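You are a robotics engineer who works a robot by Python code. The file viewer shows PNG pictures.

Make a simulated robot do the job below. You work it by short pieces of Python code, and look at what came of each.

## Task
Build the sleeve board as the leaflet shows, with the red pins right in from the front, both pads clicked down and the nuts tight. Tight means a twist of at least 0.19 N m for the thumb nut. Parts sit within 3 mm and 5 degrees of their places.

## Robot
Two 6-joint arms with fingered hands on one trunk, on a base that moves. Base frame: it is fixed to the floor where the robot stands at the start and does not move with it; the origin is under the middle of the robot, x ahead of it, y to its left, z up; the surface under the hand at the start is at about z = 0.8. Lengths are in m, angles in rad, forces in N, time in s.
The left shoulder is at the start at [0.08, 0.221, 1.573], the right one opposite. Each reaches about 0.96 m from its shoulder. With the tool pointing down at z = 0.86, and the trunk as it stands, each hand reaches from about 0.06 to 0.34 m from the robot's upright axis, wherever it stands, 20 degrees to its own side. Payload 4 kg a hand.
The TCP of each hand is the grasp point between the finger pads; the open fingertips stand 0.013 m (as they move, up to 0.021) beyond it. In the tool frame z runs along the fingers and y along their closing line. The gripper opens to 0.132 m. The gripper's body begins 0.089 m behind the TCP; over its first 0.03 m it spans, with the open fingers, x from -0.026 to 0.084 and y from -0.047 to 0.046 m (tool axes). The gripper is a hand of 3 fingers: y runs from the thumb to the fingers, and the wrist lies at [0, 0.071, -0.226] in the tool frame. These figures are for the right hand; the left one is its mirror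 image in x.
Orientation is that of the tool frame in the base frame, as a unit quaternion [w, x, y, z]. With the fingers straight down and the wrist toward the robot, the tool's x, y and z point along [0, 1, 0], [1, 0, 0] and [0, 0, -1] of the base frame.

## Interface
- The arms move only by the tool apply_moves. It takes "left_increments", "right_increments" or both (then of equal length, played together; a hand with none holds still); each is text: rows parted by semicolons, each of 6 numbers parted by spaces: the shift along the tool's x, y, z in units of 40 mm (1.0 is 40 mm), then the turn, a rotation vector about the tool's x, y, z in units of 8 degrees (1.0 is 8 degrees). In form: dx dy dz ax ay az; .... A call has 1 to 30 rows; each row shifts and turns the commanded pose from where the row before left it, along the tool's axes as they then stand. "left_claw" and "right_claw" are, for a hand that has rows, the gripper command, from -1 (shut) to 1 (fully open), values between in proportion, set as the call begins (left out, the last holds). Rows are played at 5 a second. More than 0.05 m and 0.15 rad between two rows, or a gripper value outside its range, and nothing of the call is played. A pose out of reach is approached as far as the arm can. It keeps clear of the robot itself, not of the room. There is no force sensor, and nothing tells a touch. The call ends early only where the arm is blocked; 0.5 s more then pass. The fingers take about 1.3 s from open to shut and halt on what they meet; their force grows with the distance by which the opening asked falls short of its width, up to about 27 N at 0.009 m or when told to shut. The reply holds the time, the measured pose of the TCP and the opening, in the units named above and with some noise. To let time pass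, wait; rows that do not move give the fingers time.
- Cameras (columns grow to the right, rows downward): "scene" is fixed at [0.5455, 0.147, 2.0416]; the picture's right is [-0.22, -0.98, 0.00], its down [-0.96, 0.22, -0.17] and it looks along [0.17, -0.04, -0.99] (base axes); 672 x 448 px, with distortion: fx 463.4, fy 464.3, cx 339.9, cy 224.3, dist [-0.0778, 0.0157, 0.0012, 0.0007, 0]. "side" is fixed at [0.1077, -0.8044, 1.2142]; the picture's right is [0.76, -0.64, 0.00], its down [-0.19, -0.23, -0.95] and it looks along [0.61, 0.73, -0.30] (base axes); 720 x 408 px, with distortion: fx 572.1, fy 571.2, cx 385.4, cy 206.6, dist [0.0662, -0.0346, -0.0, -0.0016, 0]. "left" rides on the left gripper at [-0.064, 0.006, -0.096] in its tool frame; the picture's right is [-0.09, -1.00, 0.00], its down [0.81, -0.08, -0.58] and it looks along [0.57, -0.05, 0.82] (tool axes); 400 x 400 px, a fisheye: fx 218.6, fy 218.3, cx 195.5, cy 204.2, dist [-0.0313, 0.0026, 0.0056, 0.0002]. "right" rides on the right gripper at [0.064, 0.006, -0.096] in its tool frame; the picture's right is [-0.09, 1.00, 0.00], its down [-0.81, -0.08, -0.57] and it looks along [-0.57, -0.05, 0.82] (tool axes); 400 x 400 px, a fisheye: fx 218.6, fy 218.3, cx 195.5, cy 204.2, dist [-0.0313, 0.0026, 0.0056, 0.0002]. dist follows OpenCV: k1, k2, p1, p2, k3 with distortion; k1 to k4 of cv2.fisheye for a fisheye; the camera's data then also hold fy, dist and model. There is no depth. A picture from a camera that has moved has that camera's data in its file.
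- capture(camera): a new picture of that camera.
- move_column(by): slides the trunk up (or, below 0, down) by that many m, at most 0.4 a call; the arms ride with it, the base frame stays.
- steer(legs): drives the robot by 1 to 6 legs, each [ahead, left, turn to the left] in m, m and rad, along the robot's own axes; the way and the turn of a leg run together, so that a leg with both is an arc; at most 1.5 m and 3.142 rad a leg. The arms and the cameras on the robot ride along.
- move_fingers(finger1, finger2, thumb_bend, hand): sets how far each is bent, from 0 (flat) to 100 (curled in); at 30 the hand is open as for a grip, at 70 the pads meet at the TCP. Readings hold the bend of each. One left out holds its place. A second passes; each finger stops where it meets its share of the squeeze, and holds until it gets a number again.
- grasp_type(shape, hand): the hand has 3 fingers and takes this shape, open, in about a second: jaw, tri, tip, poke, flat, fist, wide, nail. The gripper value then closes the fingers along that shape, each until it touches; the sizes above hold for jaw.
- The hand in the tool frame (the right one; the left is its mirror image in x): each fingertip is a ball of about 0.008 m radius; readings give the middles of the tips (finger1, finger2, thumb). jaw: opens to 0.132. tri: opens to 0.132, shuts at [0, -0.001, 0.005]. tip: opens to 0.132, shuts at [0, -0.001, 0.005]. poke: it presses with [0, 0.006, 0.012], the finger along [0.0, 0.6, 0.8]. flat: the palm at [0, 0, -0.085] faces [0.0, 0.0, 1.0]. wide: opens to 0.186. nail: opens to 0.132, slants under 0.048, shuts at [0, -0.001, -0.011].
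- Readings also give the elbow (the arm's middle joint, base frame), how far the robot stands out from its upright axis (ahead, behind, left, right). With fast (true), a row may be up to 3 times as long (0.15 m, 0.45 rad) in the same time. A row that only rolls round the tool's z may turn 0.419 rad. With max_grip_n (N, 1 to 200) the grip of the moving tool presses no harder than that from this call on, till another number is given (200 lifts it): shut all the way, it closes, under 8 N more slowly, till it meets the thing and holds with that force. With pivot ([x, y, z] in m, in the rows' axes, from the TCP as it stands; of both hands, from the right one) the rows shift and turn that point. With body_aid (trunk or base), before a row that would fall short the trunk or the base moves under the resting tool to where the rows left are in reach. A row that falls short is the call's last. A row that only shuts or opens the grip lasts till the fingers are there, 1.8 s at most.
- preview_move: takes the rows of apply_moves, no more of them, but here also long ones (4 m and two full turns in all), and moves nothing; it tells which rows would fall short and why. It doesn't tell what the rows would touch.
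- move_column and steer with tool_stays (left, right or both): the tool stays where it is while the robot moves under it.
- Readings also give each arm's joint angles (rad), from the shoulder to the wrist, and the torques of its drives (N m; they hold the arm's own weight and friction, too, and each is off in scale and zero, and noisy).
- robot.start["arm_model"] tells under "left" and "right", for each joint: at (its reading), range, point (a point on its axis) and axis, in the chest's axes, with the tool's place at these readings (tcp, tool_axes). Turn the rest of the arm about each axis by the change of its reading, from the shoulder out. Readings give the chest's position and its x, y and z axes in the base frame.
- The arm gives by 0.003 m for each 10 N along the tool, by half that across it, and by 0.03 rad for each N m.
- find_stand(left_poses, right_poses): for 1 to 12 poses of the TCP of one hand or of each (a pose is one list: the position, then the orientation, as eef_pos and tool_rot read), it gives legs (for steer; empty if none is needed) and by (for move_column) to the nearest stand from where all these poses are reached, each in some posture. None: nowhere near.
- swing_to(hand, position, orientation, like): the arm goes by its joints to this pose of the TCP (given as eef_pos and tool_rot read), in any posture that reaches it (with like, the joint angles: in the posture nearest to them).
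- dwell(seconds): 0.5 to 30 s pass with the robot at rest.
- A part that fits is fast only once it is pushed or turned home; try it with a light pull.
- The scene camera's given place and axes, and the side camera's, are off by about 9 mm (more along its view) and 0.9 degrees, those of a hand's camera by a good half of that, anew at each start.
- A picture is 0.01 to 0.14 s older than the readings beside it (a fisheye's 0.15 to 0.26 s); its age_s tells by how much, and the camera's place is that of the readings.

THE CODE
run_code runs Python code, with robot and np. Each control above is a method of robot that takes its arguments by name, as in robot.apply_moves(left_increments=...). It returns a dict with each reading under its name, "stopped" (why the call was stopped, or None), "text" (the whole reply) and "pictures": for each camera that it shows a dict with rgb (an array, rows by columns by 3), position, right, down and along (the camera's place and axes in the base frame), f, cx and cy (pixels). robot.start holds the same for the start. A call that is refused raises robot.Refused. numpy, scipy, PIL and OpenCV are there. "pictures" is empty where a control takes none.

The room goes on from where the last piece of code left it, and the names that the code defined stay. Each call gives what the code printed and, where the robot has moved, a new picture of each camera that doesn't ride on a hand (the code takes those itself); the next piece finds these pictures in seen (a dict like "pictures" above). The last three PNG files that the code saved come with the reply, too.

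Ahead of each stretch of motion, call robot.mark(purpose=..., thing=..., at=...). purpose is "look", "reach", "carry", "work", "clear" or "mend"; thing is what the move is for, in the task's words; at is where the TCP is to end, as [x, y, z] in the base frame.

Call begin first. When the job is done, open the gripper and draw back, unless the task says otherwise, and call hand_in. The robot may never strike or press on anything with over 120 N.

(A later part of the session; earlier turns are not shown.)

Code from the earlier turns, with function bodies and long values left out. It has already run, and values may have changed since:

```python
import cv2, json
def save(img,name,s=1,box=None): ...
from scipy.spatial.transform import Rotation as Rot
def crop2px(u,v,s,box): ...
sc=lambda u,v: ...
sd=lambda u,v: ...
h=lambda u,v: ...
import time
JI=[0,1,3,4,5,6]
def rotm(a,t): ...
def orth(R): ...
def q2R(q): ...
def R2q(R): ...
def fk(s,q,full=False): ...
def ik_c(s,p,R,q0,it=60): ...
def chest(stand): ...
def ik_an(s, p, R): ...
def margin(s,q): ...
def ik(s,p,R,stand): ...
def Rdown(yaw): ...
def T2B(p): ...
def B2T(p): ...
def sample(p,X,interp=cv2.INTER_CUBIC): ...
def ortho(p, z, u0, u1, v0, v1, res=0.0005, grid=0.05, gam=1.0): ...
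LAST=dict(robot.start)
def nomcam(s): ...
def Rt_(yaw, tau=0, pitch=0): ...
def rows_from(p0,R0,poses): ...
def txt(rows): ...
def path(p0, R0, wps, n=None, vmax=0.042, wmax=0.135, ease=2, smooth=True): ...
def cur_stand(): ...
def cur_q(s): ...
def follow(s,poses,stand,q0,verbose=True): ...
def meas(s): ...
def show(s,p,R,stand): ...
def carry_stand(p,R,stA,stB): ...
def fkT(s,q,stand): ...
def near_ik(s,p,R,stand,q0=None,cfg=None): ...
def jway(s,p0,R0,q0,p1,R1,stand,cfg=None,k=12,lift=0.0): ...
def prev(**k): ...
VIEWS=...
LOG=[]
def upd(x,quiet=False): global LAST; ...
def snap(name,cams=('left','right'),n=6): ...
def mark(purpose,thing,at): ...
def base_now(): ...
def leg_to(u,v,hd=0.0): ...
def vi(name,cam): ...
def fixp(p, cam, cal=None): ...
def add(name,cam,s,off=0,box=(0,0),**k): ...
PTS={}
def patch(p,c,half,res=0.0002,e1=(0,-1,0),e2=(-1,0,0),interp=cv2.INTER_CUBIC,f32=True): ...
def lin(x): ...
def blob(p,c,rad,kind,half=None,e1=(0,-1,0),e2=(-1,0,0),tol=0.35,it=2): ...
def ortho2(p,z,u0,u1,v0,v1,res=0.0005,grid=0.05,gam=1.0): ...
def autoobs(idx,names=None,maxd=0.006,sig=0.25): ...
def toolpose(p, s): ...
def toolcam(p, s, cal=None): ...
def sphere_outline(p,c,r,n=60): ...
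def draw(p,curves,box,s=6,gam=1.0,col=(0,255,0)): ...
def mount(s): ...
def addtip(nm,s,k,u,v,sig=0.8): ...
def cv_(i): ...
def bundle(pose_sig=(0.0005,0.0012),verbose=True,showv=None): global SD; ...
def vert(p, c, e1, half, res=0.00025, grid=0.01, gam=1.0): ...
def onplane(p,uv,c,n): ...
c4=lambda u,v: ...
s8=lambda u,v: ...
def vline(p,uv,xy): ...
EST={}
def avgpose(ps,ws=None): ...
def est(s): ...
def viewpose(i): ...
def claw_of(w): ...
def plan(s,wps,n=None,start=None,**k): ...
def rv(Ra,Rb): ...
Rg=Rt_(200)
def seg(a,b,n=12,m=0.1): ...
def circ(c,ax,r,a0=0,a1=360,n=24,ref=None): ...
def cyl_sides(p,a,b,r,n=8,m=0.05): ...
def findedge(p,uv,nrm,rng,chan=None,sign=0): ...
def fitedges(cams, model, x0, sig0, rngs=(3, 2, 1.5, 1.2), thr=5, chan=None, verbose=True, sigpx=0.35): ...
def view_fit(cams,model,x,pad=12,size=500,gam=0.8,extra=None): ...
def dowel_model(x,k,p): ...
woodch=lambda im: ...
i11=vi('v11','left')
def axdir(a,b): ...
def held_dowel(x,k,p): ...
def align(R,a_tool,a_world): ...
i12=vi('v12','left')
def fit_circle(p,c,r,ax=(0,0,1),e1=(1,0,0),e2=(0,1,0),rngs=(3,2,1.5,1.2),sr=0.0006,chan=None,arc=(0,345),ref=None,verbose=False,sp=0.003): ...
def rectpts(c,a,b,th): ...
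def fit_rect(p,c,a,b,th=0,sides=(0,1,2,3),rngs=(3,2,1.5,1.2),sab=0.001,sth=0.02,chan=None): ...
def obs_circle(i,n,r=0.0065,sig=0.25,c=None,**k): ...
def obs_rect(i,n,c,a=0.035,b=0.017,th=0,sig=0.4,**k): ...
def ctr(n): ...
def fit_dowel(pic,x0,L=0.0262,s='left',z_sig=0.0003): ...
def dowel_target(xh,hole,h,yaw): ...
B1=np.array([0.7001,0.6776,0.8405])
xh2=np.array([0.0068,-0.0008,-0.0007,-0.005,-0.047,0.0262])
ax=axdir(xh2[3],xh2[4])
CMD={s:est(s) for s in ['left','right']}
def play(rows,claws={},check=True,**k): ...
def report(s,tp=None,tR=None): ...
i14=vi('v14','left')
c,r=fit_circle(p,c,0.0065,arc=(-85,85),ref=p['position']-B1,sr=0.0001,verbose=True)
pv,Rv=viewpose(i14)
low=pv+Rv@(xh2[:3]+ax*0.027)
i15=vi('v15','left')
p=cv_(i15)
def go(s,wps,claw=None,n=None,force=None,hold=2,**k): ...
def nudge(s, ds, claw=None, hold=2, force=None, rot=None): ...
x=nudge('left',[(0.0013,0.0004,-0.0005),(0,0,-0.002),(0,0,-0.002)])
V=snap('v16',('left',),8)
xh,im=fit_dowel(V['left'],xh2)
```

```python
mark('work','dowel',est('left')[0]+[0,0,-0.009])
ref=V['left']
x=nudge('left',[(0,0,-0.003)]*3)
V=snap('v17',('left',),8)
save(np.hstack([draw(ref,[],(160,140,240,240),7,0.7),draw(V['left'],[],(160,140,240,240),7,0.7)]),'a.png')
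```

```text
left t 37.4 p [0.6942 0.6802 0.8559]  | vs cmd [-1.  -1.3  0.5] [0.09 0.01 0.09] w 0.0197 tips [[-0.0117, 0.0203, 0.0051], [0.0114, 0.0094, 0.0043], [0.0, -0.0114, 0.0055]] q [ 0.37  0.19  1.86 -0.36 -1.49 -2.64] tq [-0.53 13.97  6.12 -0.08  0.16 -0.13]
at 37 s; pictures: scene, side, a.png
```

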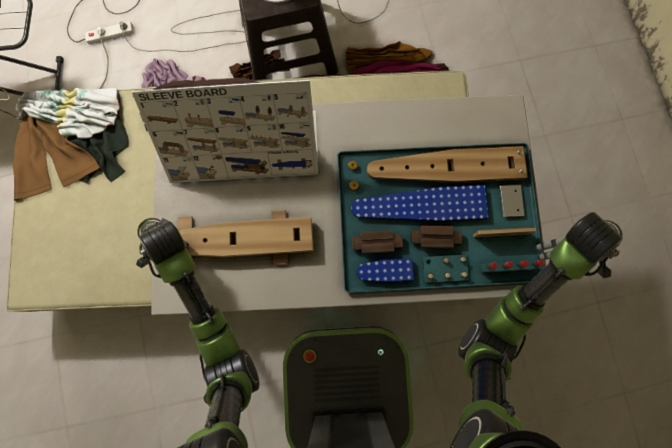

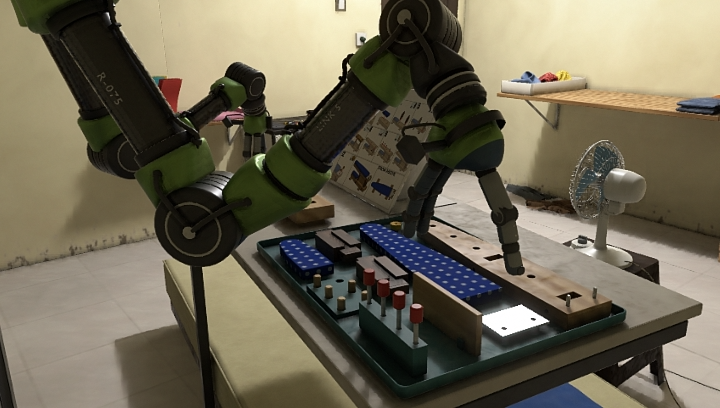

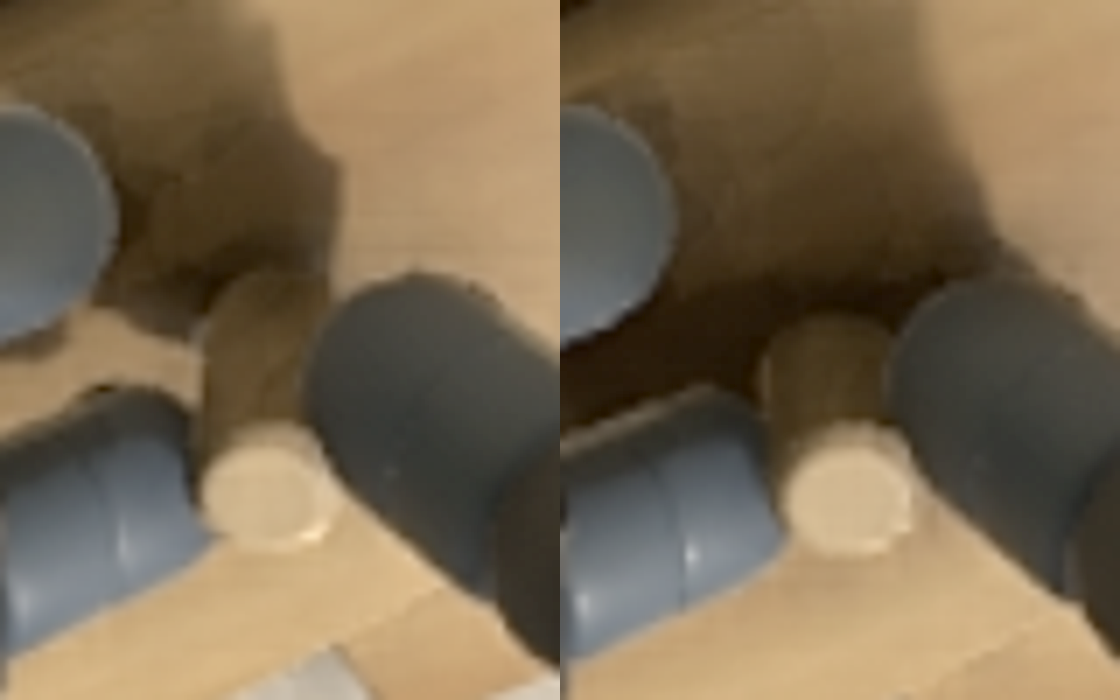

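```python
ref=V['left']
x=nudge('left',[(0.0005,0.0007,-0.0015),(0,0,-0.0015)])
V=snap('v18',('left',),8)
save(np.hstack([draw(ref,[],(160,140,240,240),7,0.7),draw(V['left'],[],(160,140,240,240),7,0.7)]),'a.png')
```

```text
left t 38.7 p [0.6954 0.6812 0.8556]  | vs cmd [-0.2 -1.   3.2] [ 0.12 -0.24  0.  ] w 0.0177 tips [[-0.0117, 0.0203, 0.0051], [0.0122, 0.0112, 0.0062], [0.0002, -0.0104, 0.0035]] q [ 0.37  0.19  1.86 -0.36 -1.48 -2.64] tq [-0.95 10.75  4.7   0.04 -0.01 -0.35]
at 39 s; pictures: scene, side, a.png
```

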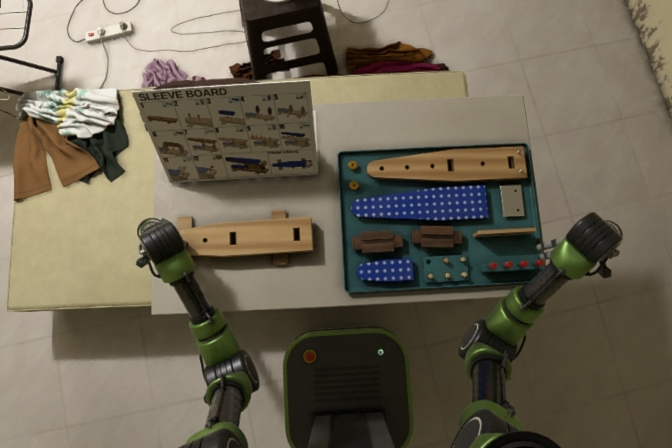

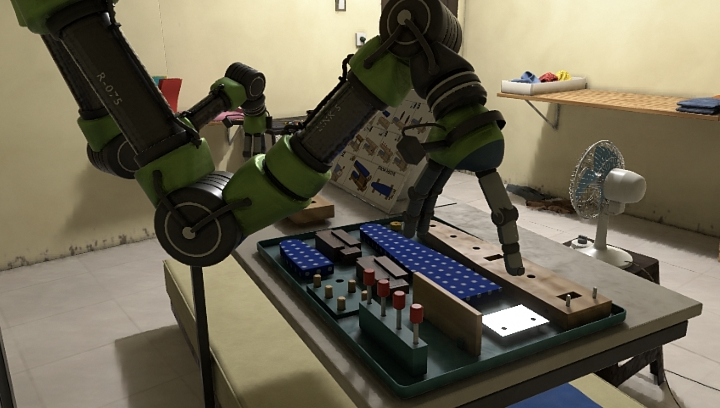

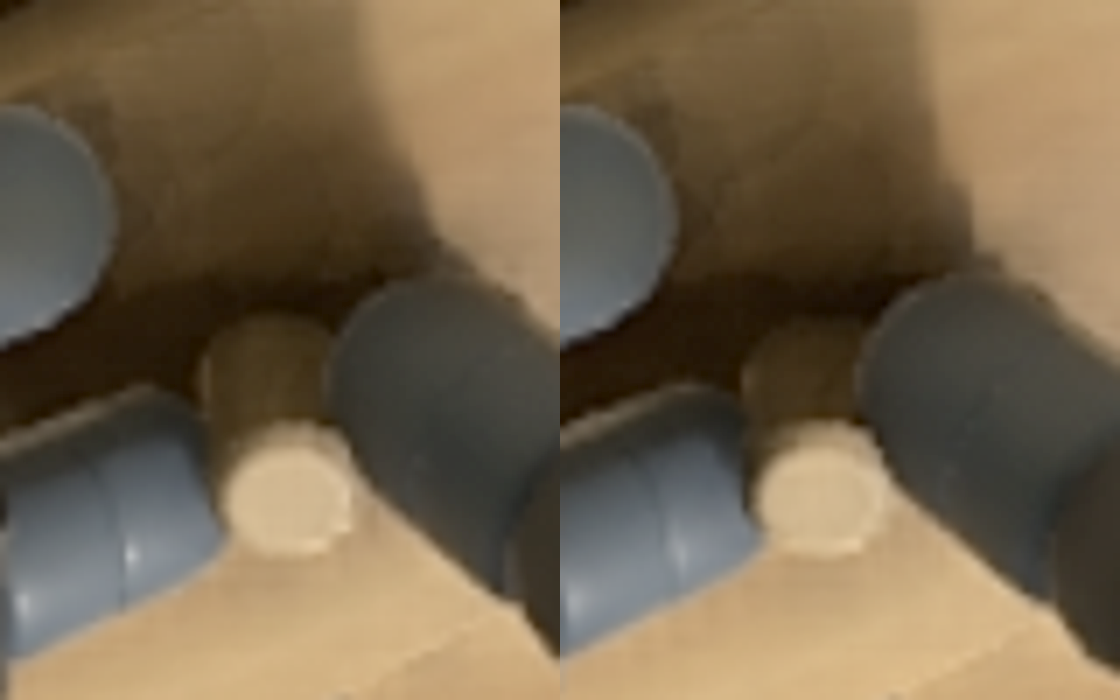

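```python
def enh(p,c,half,lo,hi,res=0.0001,e1=(0,-1,0),e2=(-1,0,0)):
    im,X,uv=patch(p,c,half,res,e1,e2); return np.clip((im-lo)/(hi-lo)*255,0,255).astype(np.uint8)
ims=[]
for i,n in [(i12,'b2'),(i12,'b1'),(vi('v2','left'),'h2'),(vi('v0','right'),'h3')]:
    p=cv_(i); d=PTS[n]-p['position']; print(n,d,d[:2]/-d[2]); ims.append(enh(p,PTS[n],0.015,0,70))
save(np.hstack(ims),'a.png')
```

```text
b2 [ 0.0684  0.0308 -0.1909] [0.3585 0.1614]
b1 [ 0.0672  0.1008 -0.1906] [0.3525 0.5291]
h2 [ 0.2651 -0.0791 -0.466 ] [ 0.5689 -0.1696]
h3 [ 0.1972  0.0499 -0.2837] [0.6953 0.176 ]
at 39 s; pictures: a.png
```

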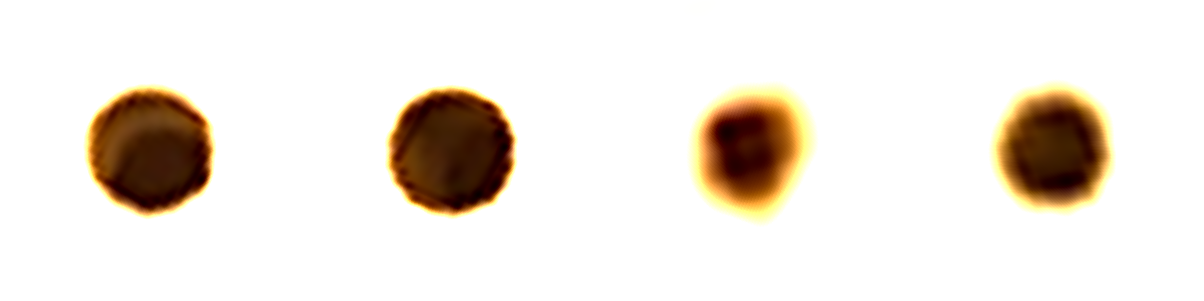

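```python
ref=V['left']
x=nudge('left',[(0,0,0.003),(0,0,0.0025)])
V=snap('v19',('left',),8)
save(np.hstack([draw(ref,[],(160,140,240,240),7,0.7),draw(V['left'],[],(160,140,240,240),7,0.7)]),'a.png')
def flow(a,b,box):
    A=cv2.cvtColor(a['rgb'],cv2.COLOR_RGB2GRAY).astype(np.float32); B=cv2.cvtColor(b['rgb'],cv2.COLOR_RGB2GRAY).astype(np.float32)
    x0,y0,x1,y1=box; W=np.array([[1,0,x0],[0,1,y0]],np.float32)
    try: cc,W=cv2.findTransformECC(A[y0:y1,x0:x1],B,W,cv2.MOTION_TRANSLATION,(3,100,1e-5),None,3)
    except Exception as e: return None
    return np.array([W[0,2]-x0,W[1,2]-y0,cc]).round(2)
print('dowel top',flow(ref,V['left'],(187,200,209,221)),'foot',flow(ref,V['left'],(105,45,200,130)),'table edge',flow(ref,V['left'],(270,90,340,200)))
save(np.hstack([ref['rgb'],V['left']['rgb']]),'b.png',1.6)
```

```text
left t 39.7 p [0.6948 0.6813 0.8572]  | vs cmd [-0.9 -0.9 -0.8] [ 0.05  0.01 -0.1 ] w 0.0182 tips [[-0.0117, 0.0203, 0.0051], [0.0122, 0.0108, 0.0061], [0.0, -0.0116, 0.003]] q [ 0.37  0.19  1.86 -0.36 -1.49 -2.64] tq [-0.06 15.38  8.05 -0.61  0.53 -0.33]
dowel top [ 0.45 -0.15  0.98] foot [0.65 0.52 1.  ] table edge [-0.53  0.46  1.  ]
at 40 s; pictures: scene, side, a.png, b.png
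```

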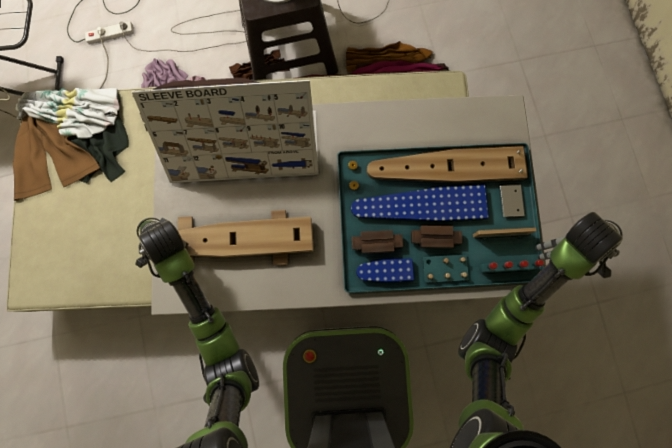

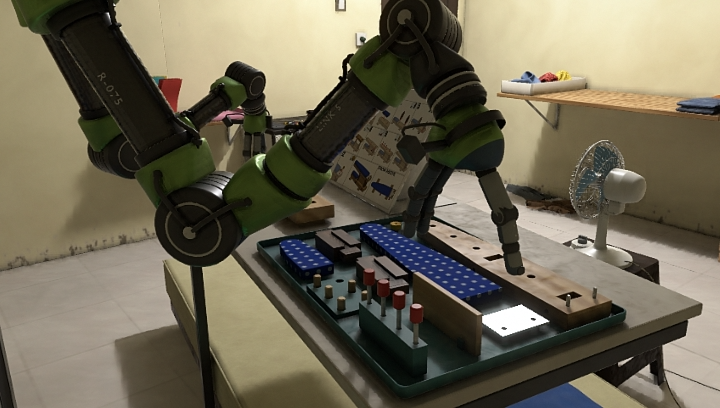

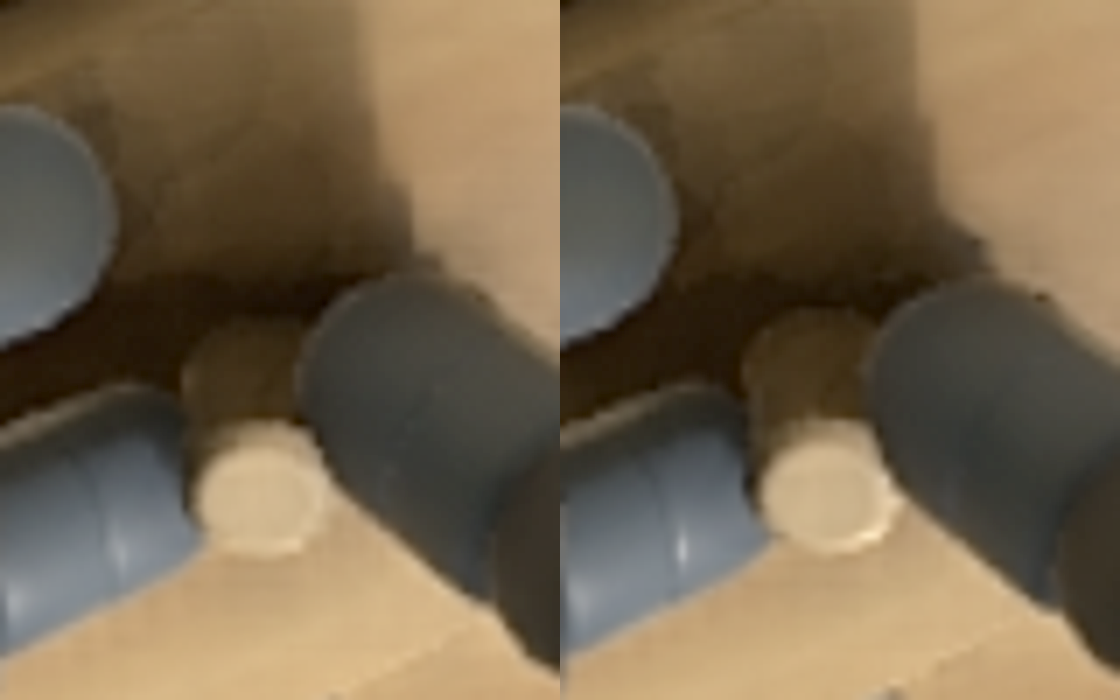

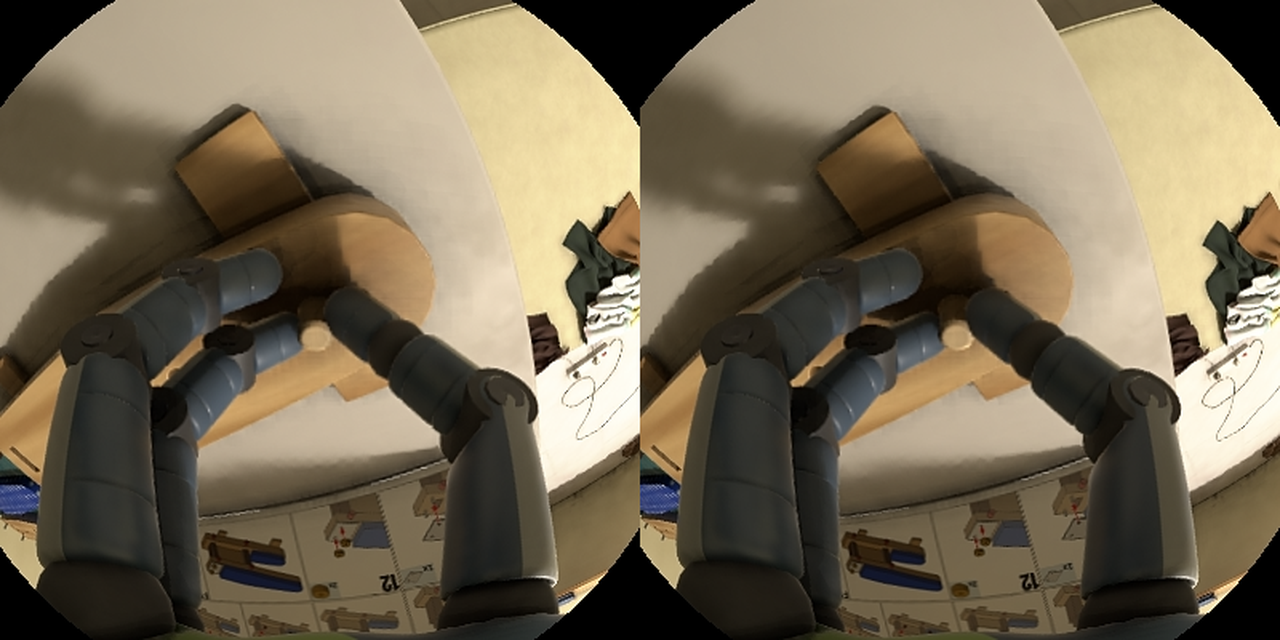

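```python
mark('work','dowel',[0.69,0.66,0.866])
x=nudge('left',[(0,0,-0.003)],hold=0)
p0,R0=est('left'); Rp=Rt_(235)
DT=np.array([0.6997,0.6775,0.8562])
tp=DT-Rp@np.array([0,-0.0208,0.012])+[0,0,0.004]
x=go('left',[(p0+[0,0,0.002],R0),(p0+[0,0,0.017],Rp),(tp,Rp)],claw=claw_of(0.024),n=7)
V=snap('v20',('left',),8); i20=vi('v20','left'); p=cv_(i20)
xx=np.r_[DT,0.006,0.0157]
save(np.hstack([draw(p,dowel_model(xx,0,p),(170,130,270,230),6,0.7),draw(p,[],(170,130,270,230),6,0.7)]),'a.png')
```

```text
left t 40.2 p [0.6936 0.6807 0.8554]  | vs cmd [-2.  -1.5  0.5] [ 0.11 -0.02 -0.07] w 0.0185 tips [[-0.0117, 0.0203, 0.0051], [0.0122, 0.0108, 0.0061], [0.0, -0.0116, 0.003]] q [ 0.37  0.19  1.86 -0.36 -1.49 -2.64] tq [ 0.45 13.33  6.99 -0.65  0.7  -0.24]
left t 42.1 p [0.6868 0.6606 0.872 ] err mm [-0.9  0.2 -0.2] deg [-0.24  0.24  0.22] | vs cmd [-3.  -1.4  0.2] [-0.13  0.22  0.15] w 0.0241 tips [[-0.0117, 0.0203, 0.0051], [0.0124, 0.0197, 0.0064], [0.0, -0.0216, 0.0035]] q [ 0.33  0.15  1.96 -0.39 -1.52 -2.61] tq [-0.76 14.39  7.93 -0.17  0.36 -0.26]
at 42 s; pictures: scene, side, a.png
```

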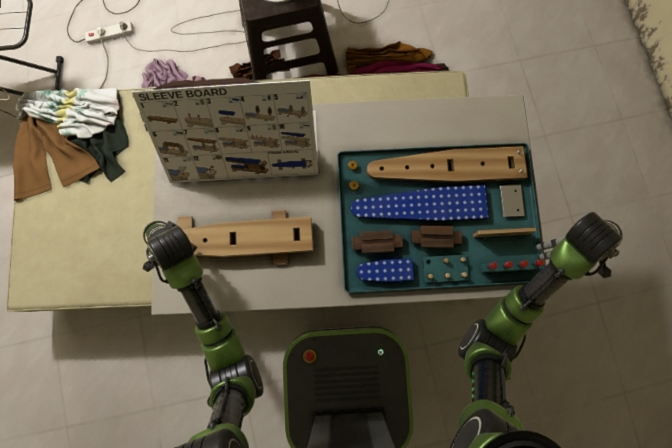

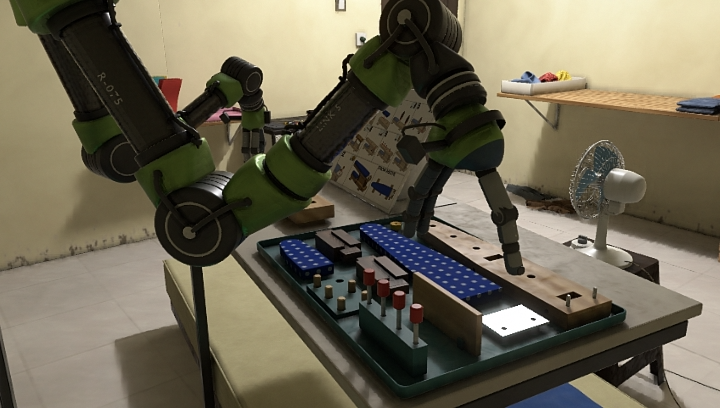

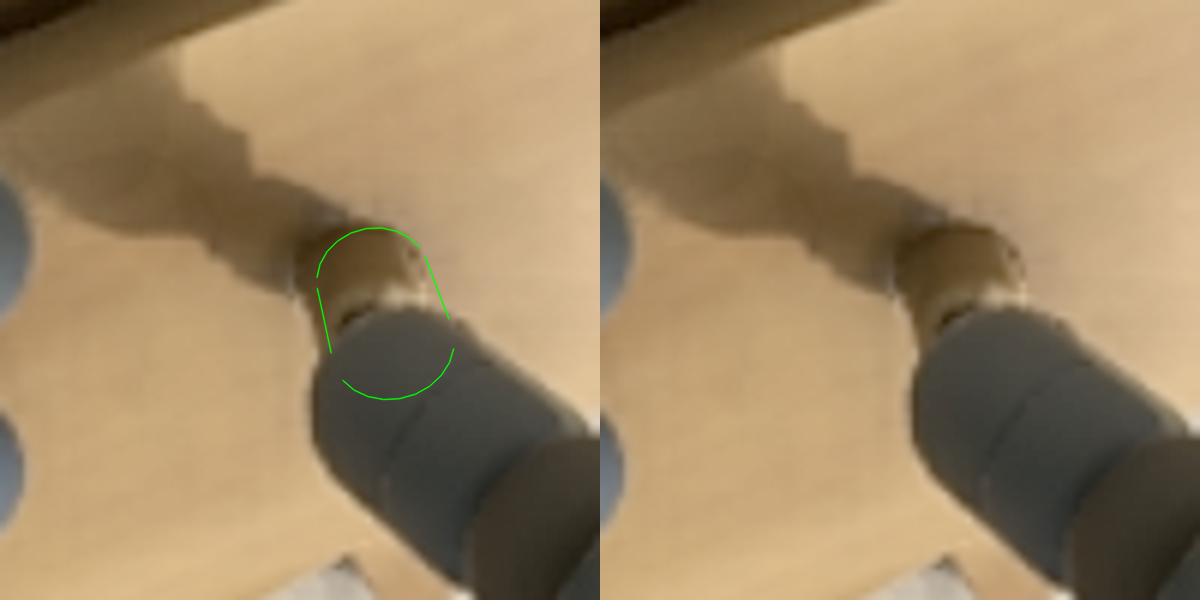

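```python
x=nudge('left',[(-0.0006,-0.0009,-0.003),(0,0,-0.002),(0,0,-0.001)])
Va=snap('v21',('left',),8)
x=nudge('left',[(0,0,-0.002)]*3)
Vb=snap('v22',('left',),8)
save(np.hstack([draw(Va['left'],[],(170,130,270,230),6,0.7),draw(Vb['left'],[],(170,130,270,230),6,0.7)]),'a.png')
print(flow(Va['left'],Vb['left'],(130,40,260,130)))
```

```text
left t 43.2 p [0.6876 0.6602 0.8682]  | vs cmd [-1.7 -0.9  2.4] [0.11 0.01 0.15] w 0.0238 tips [[-0.0117, 0.0203, 0.0051], [0.0124, 0.0197, 0.0064], [-0.0002, -0.0201, 0.0047]] q [ 0.32  0.14  1.95 -0.39 -1.5  -2.6 ] tq [-0.98 10.54  5.63 -0.04  0.   -0.05]
left t 44.8 p [0.6878 0.6589 0.8678]  | vs cmd [-1.5 -2.2  8.1] [ 0.74 -0.53  0.25] w 0.0238 tips [[-0.0117, 0.0203, 0.0051], [0.0124, 0.0197, 0.0064], [-0.0002, -0.0201, 0.0047]] q [ 0.32  0.14  1.95 -0.4  -1.49 -2.59] tq [-1.25  7.    1.46  0.8  -0.55 -0.13]
[-2.45 -1.26  1.  ]
at 45 s; pictures: scene, side, a.png
```

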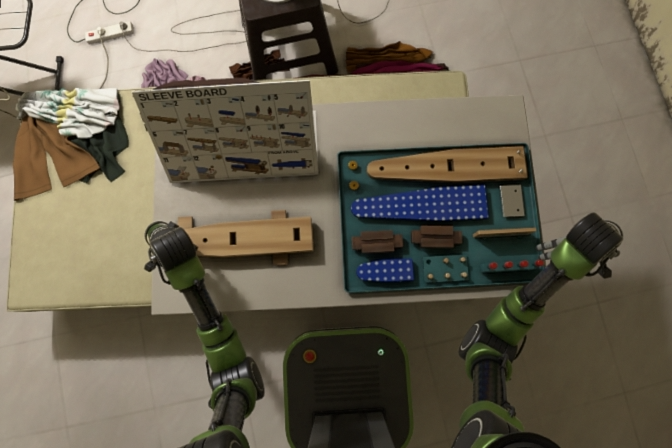

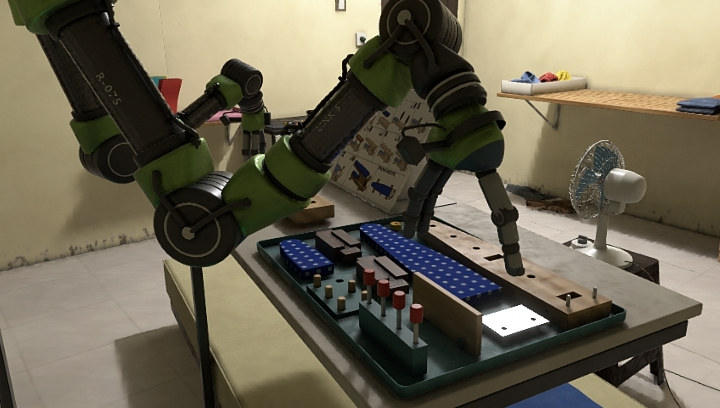

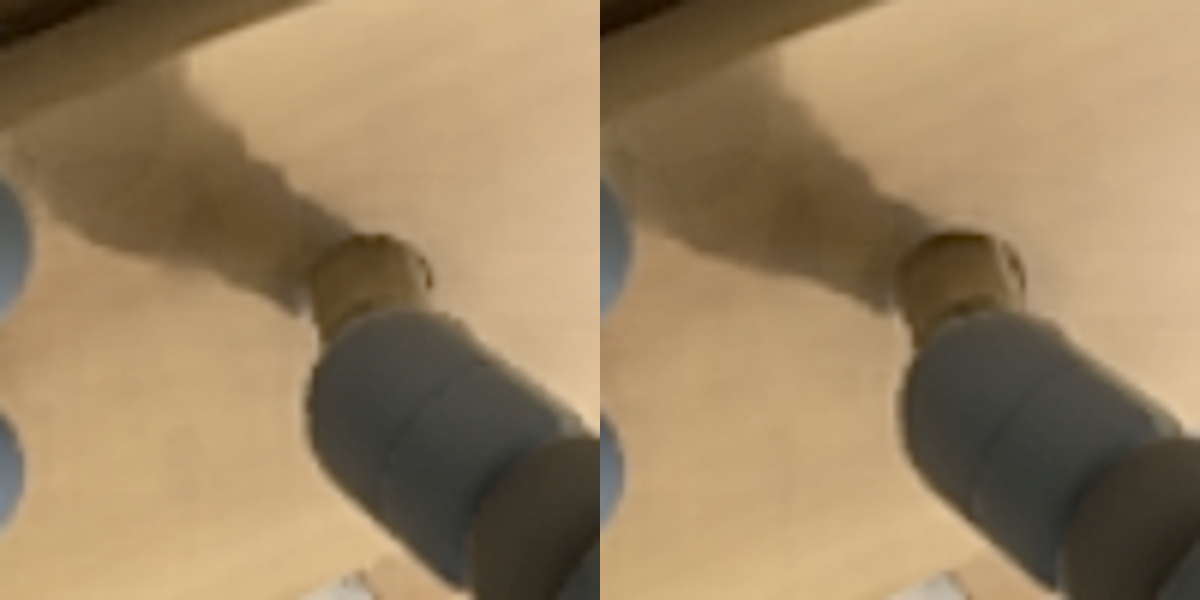

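```python
import re,ast
def pv_tips(s,row):
    t=robot.preview_move(**{s+'_increments':' '.join('%.5f'%x for x in row)})['text']
    m=re.search(s+r' fingertips at the last pose[^:]*: (\[\[.*?\]\])',t); return B2T(np.array(ast.literal_eval(m.group(1))))
def cmd_pose(s):
    A=[];B=[]; rs=np.random.RandomState(1)
    for k in range(8):
        d=rs.randn(3); d*=3.0/np.linalg.norm(d)
        for sg in(1,-1): A.append(sg*d); B.append(pv_tips(s,np.r_[sg*d/0.04,0,0,0]).mean(0))
    A=np.array(A);B=np.array(B); c=B.mean(0); R=orth((B-c).T@A)
    # turning half a turn about x, y and z cancels the fingertips' own offset
    Q=[pv_tips(s,np.r_[A[k]*0.001/0.04,np.eye(4)[j,:3]*22.5]).mean(0)-R@A[k]*0.001 for j in range(4) for k in (0,3,4)]
    return np.mean(Q,0),R
t0=time.time(); pc,Rc_=cmd_pose('left'); print(time.time()-t0,pc,CMD['left'][0],rv(Rc_,CMD['left'][1]),rv(Rc_,Rt_(235)))
pc2,Rc2=cmd_pose('right'); print(pc2,est('right')[0],rv(Rc2,est('right')[1]))
DOW={}
for nm,g in dict(f2=(0.615,-0.0312),f3=(0.6148,-0.076),n1=(0.575,0.014),n2=(0.5748,-0.031),n3=(0.5746,-0.076)).items():
    cams=[cv_(vi('v2','left')),cv_(vi('v0','right')),cv_(vi('v2','right'))]+([cv_(vi('v3','left'))] if nm in('f2','f3','n3') else [])+([cv_(i11)] if nm=='n1' else [])
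    DOW[nm]=fitedges(cams,dowel_model,[g[0],g[1],0.829,0.006,0.0188],[0.002,0.002,0.0005,0.0002,0.0005],chan=woodch,thr=3)[:3]
```

```text
Traceback (most recent call last):
  File "code47", line 15, in <module>
    t0=time.time(); pc,Rc_=cmd_pose('left'); print(time.time()-t0,pc,CMD['left'][0],rv(Rc_,CMD['left'][1]),rv(Rc_,Rt_(235)))
                           ~~~~~~~~^^^^^^^^
  File "code47", line 10, in cmd_pose
    for sg in(1,-1): A.append(sg*d); B.append(pv_tips(s,np.r_[sg*d/0.04,0,0,0]).mean(0))
                                              ~~~~~~~^^^^^^^^^^^^^^^^^^^^^^^^^^
  File "code47", line 4, in pv_tips
    t=robot.preview_move(**{s+'_increments':' '.join('%.5f'%x for x in row)})['text']
      ~~~~~~~~~~~~~~~~~~^^^^^^^^^^^^^^^^^^^^^^^^^^^^^^^^^^^^^^^^^^^^^^^^^^^^^
Refused: 67.14735 is not a number from -37.5 to 37.5
at 45 s; pictures: none, as the robot has not moved
```

```python
def cmd_pose(s):
    A=[];B=[]
    for d in np.array([[1,1,1],[1,-1,-1],[-1,1,-1],[-1,-1,1.]])*1.4/np.sqrt(3):
        for sg in(1,-1): A.append(sg*d); B.append(pv_tips(s,np.r_[sg*d/0.04,0,0,0]).mean(0))
    A=np.array(A);B=np.array(B); c=B.mean(0); R=orth((B-c).T@A)
    return c-R@np.mean(LAST[s+'_fingertips'],0),R,np.abs(B-c-A@R.T).max()
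t0=time.time(); pc,Rc_,e=cmd_pose('left'); print(time.time()-t0,e,pc,CMD['left'][0],est('left')[0],rv(Rc_,CMD['left'][1]),rv(Rc_,Rt_(235)))
pc2,Rc2,e=cmd_pose('right'); print(e,pc2,est('right')[0],rv(Rc2,est('right')[1]))
DOW={}
for nm,g in dict(f2=(0.615,-0.0312),f3=(0.6148,-0.076),n1=(0.575,0.014),n2=(0.5748,-0.031),n3=(0.5746,-0.076)).items():
    cams=[cv_(vi('v2','left')),cv_(vi('v0','right')),cv_(vi('v2','right'))]+([cv_(vi('v3','left'))] if nm in('f2','f3','n3') else [])+([cv_(i11)] if nm=='n1' else [])
    DOW[nm]=fitedges(cams,dowel_model,[g[0],g[1],0.829,0.006,0.0188],[0.002,0.002,0.0005,0.0002,0.0005],chan=woodch,thr=3)[:3]
```

```text
11.654769897460938 0.00033510884424339804 [0.6879 0.6602 0.8597] [0.6893 0.6611 0.8597] [0.6885 0.6597 0.8685] [-0.0894  0.1462  0.1667] [-0.198   0.1688  0.2339]
0.00037117885864990097 [ 0.6212 -0.2959  0.9822] [ 0.6204 -0.297   0.9821] [-0.0795  0.0447  0.048 ]
fit [ 0.6146 -0.0315  0.8297  0.0057  0.0186] sd*1e3 [0.07 0.1  0.23 0.06 0.34] n 138 / 144 med 0.15
fit [ 0.6146 -0.0764  0.8301  0.0056  0.0186] sd*1e3 [0.08 0.1  0.23 0.06 0.33] n 142 / 144 med 0.13
fit [0.575  0.014  0.8296 0.0058 0.0179] sd*1e3 [0.05 0.08 0.22 0.05 0.33] n 144 / 144 med 0.20
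fit [ 0.5744 -0.0313  0.8298  0.0057  0.0185] sd*1e3 [0.12 0.1  0.33 0.07 0.43] n 105 / 108 med 0.17
fit [ 0.5745 -0.0763  0.8297  0.0058  0.0185] sd*1e3 [0.08 0.1  0.23 0.06 0.32] n 140 / 144 med 0.13
at 46 s; pictures: scene, side
```

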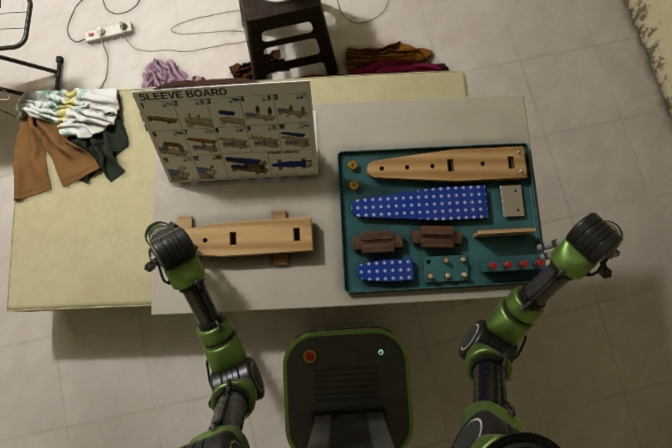

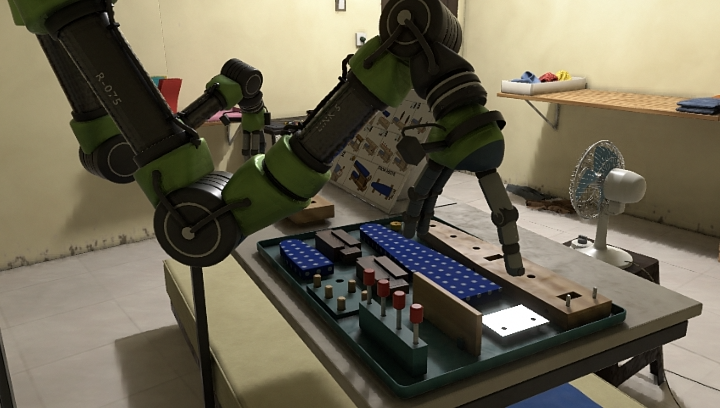

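```python
def sync(s):
    p,R,e=cmd_pose(s); print('sync',s,((p-CMD[s][0])*1000).round(1),rv(R,CMD[s][1]).round(2)); CMD[s]=(p,R)
CMD['left']=(pc,Rc_); CMD['right']=(pc2,Rc2)
def plan(s,wps,n=None,start=None,**k):
    p0,R0=start or CMD[s]; PP=path(p0,R0,wps,n=n,**k); return rows_from(p0,R0,PP),PP
def nudge(s,ds,claw=None,hold=2,force=None,rot=None):
    p,R=CMD[s]; PP=[]; q=p.copy()
    for k,d in enumerate(ds):
        q=q+np.array(d,float); PP.append((q,R if rot is None else Rot.from_rotvec(np.radians(rot)*(k+1)/len(ds)).as_matrix()@R))
    rows=rows_from(p,R,PP)
    if hold: rows=np.r_[rows,np.zeros((hold,6))]
    x=play({s:rows},{s:claw},**({'max_grip_n':force} if force else {})); report(s); return x
def chain(s,parts,start=None):
    # parts: list of (waypoints, kwargs); joined into one list of rows
    st=start or CMD[s]; PP=[]; cur=st
    for w,k in parts:
        P_=path(cur[0],cur[1],w,**k); PP+=P_; cur=P_[-1]
    return rows_from(st[0],st[1],PP),PP
def run(s,parts,claw=None,hold=2,force=None):
    rows,PP=chain(s,parts)
    if hold: rows=np.r_[rows,np.zeros((hold,6))]
    for a in range(0,len(rows),30):
        x=play({s:rows[a:a+30]},{s:claw if a==0 else None},**({'max_grip_n':force} if force else {}))
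    report(s,PP[-1][0],PP[-1][1]); return x
UP=np.array([0,0,1.])
tp=DOW['f2']-Rg@np.array([0.006,-0.0005,-0.0005])
mark('reach','dowel',tp)
p0,R0=CMD['left']
x=run('left',[([(p0+UP*0.03,R0),([0.68,0.58,0.905],Rt_(230)),([0.62,0.05,0.895],Rt_(202)),(tp+UP*0.035,Rg)],dict(ease=2)),([(tp,Rg)],dict(n=3,ease=1))])
V=snap('v23',('left',),8); i=vi('v23','left'); autoobs([i],maxd=0.004); E=bundle((0.0007,0.0015),verbose=False)
pv,Rv=viewpose(i); print(pv,Rv.T@(DOW['f2']-pv))
save(draw(cv_(i),dowel_model(np.r_[DOW['f2'],0.006,0.0188],0,cv_(i)),(120,120,280,260),6),'a.png')
```

```text
left t 51.2 p [ 0.6132 -0.026   0.8283] err mm [ 1.1  0.  -0.9] deg [-0.03  0.12  0.05] | vs cmd [ 1.1  0.  -0.9] [-0.03  0.12  0.05] w 0.0238 tips [[-0.0117, 0.0203, 0.0051], [0.0124, 0.0197, 0.0064], [-0.0001, -0.0212, 0.0036]] q [-1.07  0.62  1.12 -0.69 -1.6  -1.79] tq [-0.36 22.35  8.23 -0.32  0.22 -0.19]
v23 left 10; 
[ 0.612  -0.0267  0.8286] [ 0.0054 -0.0008 -0.0011]
at 51 s; pictures: scene, side, a.png
```

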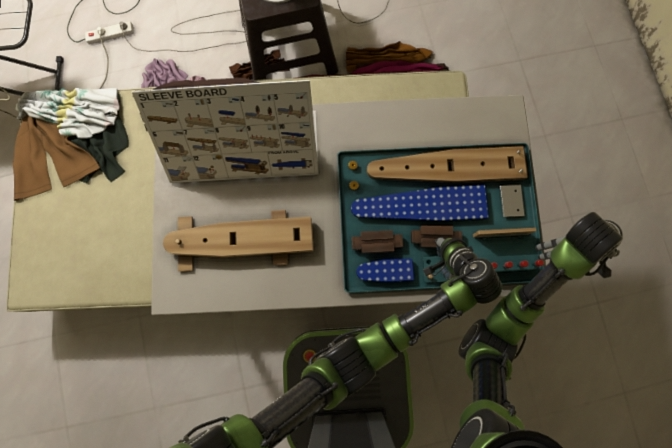

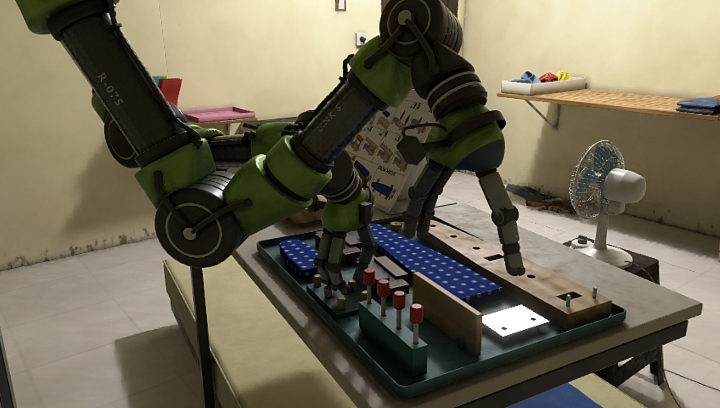

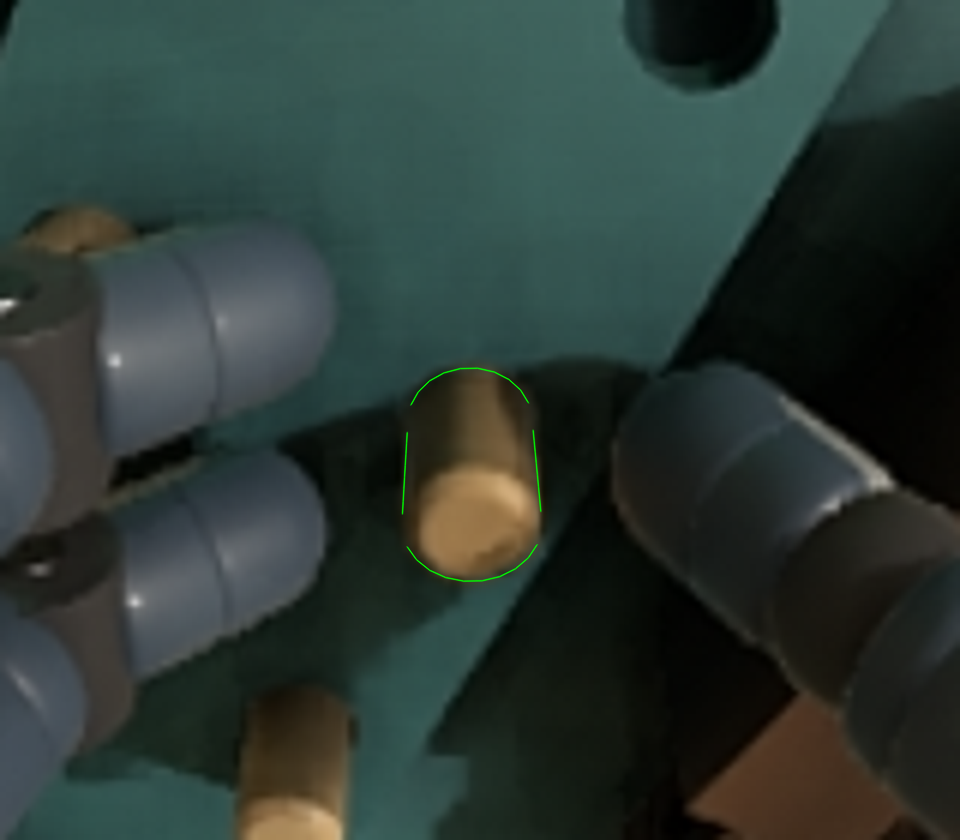

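```python
x=upd(robot.move_fingers(finger2=70,thumb_bend=69.5,hand='left')); print(LAST['left_fingertips'])
V=snap('v24',('left',),8); im0=draw(V['left'],[],(160,140,240,240),7,0.7)
tips=np.array(LAST['left_fingertips']); assert np.linalg.norm(tips[1]-tips[2])>0.022
B2=np.array([0.7010,0.6076,0.8405])
xh2=np.array([0.0062,-0.0008,-0.001,0,-0.04,0.0262])
tp,tR=dowel_target(xh2,B2,0.006,232)
mark('carry','dowel',tp+UP*-0.017)
p0,R0=CMD['left']
x=run('left',[([(p0+UP*0.02,R0)],dict(n=3,ease=1)),([(p0+UP*0.05+[0.002,0.01,0],R0),([0.63,0.10,0.905],Rt_(204)),(tp+[0,-0.05,0.03],tR),(tp+UP*0.008,tR),(tp,tR)],dict(ease=2))])
V=snap('v25',('left',),8); i=vi('v25','left'); p=cv_(i)
xh,im=fit_dowel(V['left'],xh2); save(np.hstack([im0,im]),'a.png',0.85)
c,r=fit_circle(p,B2,0.0065,arc=(-100,100),ref=p['position']-B2,sr=0.0001,verbose=True); print(c,r)
pv,Rv=viewpose(i); ax=axdir(xh[3],xh[4]); low=pv+Rv@(xh[:3]+ax*0.027); print('low',low,'axis',Rv@ax,'diff',(c-low)*1000)
save(draw(p,[circ(c,(0,0,1),r)],(160,140,240,240),8,0.7),'b.png')
```

```text
[[-0.0117, 0.0203, 0.0051], [0.0126, 0.0109, 0.0065], [-0.0004, -0.0117, 0.0048]]
left t 57.7 p [0.6963 0.6112 0.872 ] err mm [ 0.7  0.4 -0.5] deg [ 0.03  0.18 -0.04] | vs cmd [ 0.7  0.4 -0.5] [ 0.03  0.18 -0.04] w 0.0186 tips [[-0.0117, 0.0203, 0.0051], [0.0126, 0.0104, 0.0045], [-0.0001, -0.0112, 0.0038]] q [ 0.22  0.15  1.96 -0.39 -1.57 -2.57] tq [-1.34 12.7   7.04 -0.33  0.48 -0.13]
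fit [ 0.0069  0.0003 -0.0009 -0.0126 -0.0619  0.0262] sd*1e3 [ 0.25  0.16  0.29 10.01  9.12  0.2 ] n 28 / 44 med 0.23
fit [-0.0003 -0.0019  0.0065] sd*1e3 [0.11 0.1  0.07] n 23 / 24 med 0.19
[0.7007 0.6057 0.8405] 0.006524691503654216
low [0.7009 0.6068 0.8456] axis [ 0.0013  0.0264 -0.9996] diff [-0.2701 -1.0505 -5.0654]
at 58 s; pictures: scene, side, a.png, b.png
```

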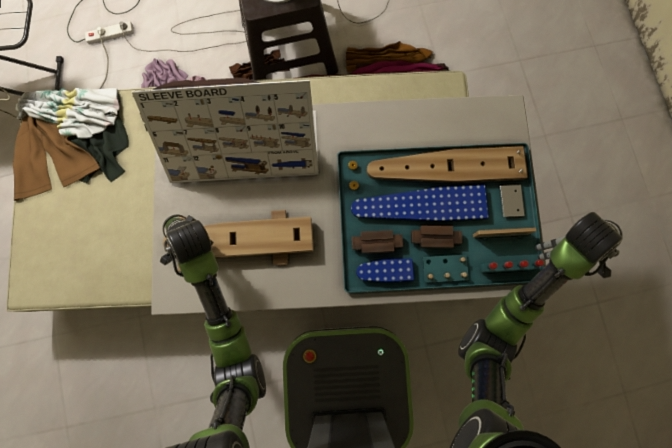

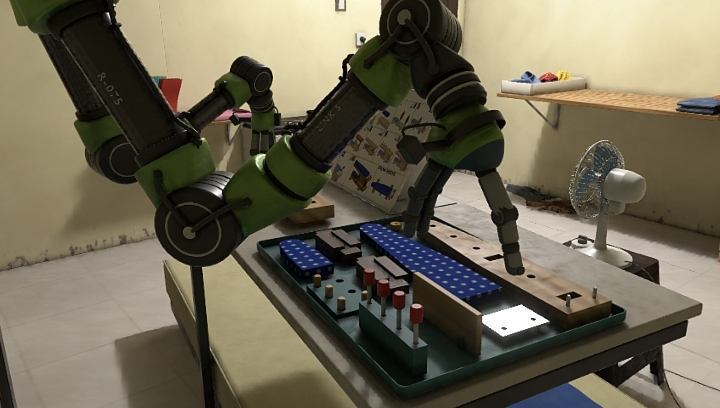

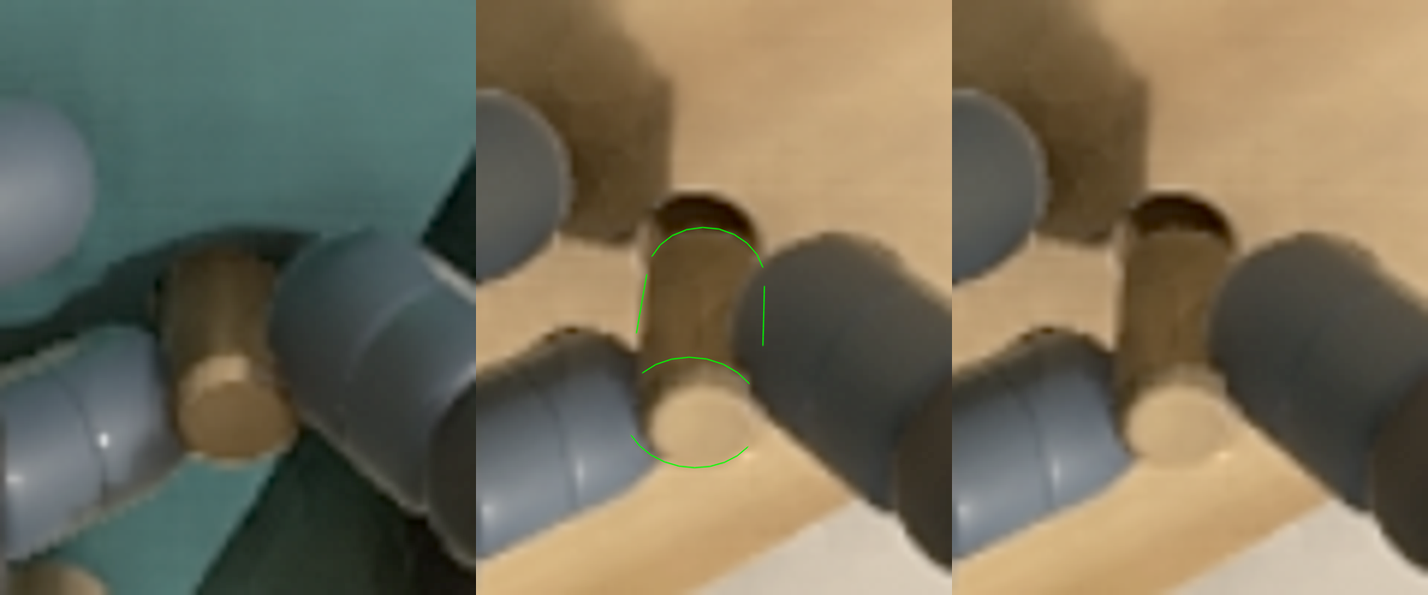

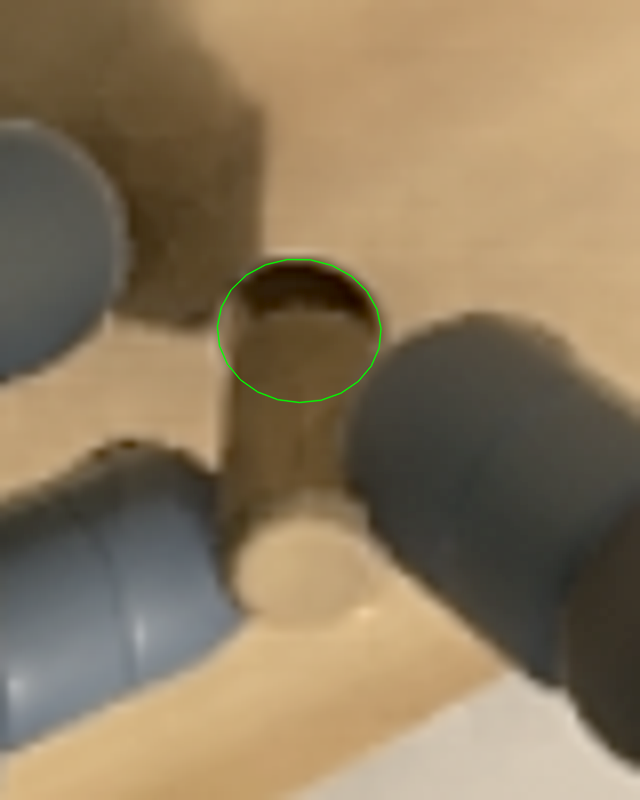

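```python
mark('work','dowel',CMD['left'][0]-UP*0.018)
x=nudge('left',[(-0.0002,-0.0006,-0.002),(0,0,-0.0025),(0,0,-0.0025),(0,0,-0.003),(0,0,-0.004),(0,0,-0.004),(0,0,-0.003),(0,0,-0.002)])
V=snap('v26',('left',),8); ref=V['left']
save(np.hstack([draw(VIEWS[i]['pic'],[],(160,140,240,240),7,0.7),draw(V['left'],[],(160,140,240,240),7,0.7)]),'a.png')
```

```text
left t 59.7 p [0.696  0.6101 0.8549]  | vs cmd [ 0.6 -0.   5.3] [ 0.2  -0.21 -0.  ] w 0.0184 tips [[-0.0117, 0.0203, 0.0051], [0.0123, 0.0106, 0.0079], [-0.0001, -0.0112, 0.0038]] q [ 0.22  0.13  1.93 -0.4  -1.52 -2.55] tq [-0.47  8.29  1.17  0.43  0.41 -0.03]
at 60 s; pictures: scene, side, a.png
```

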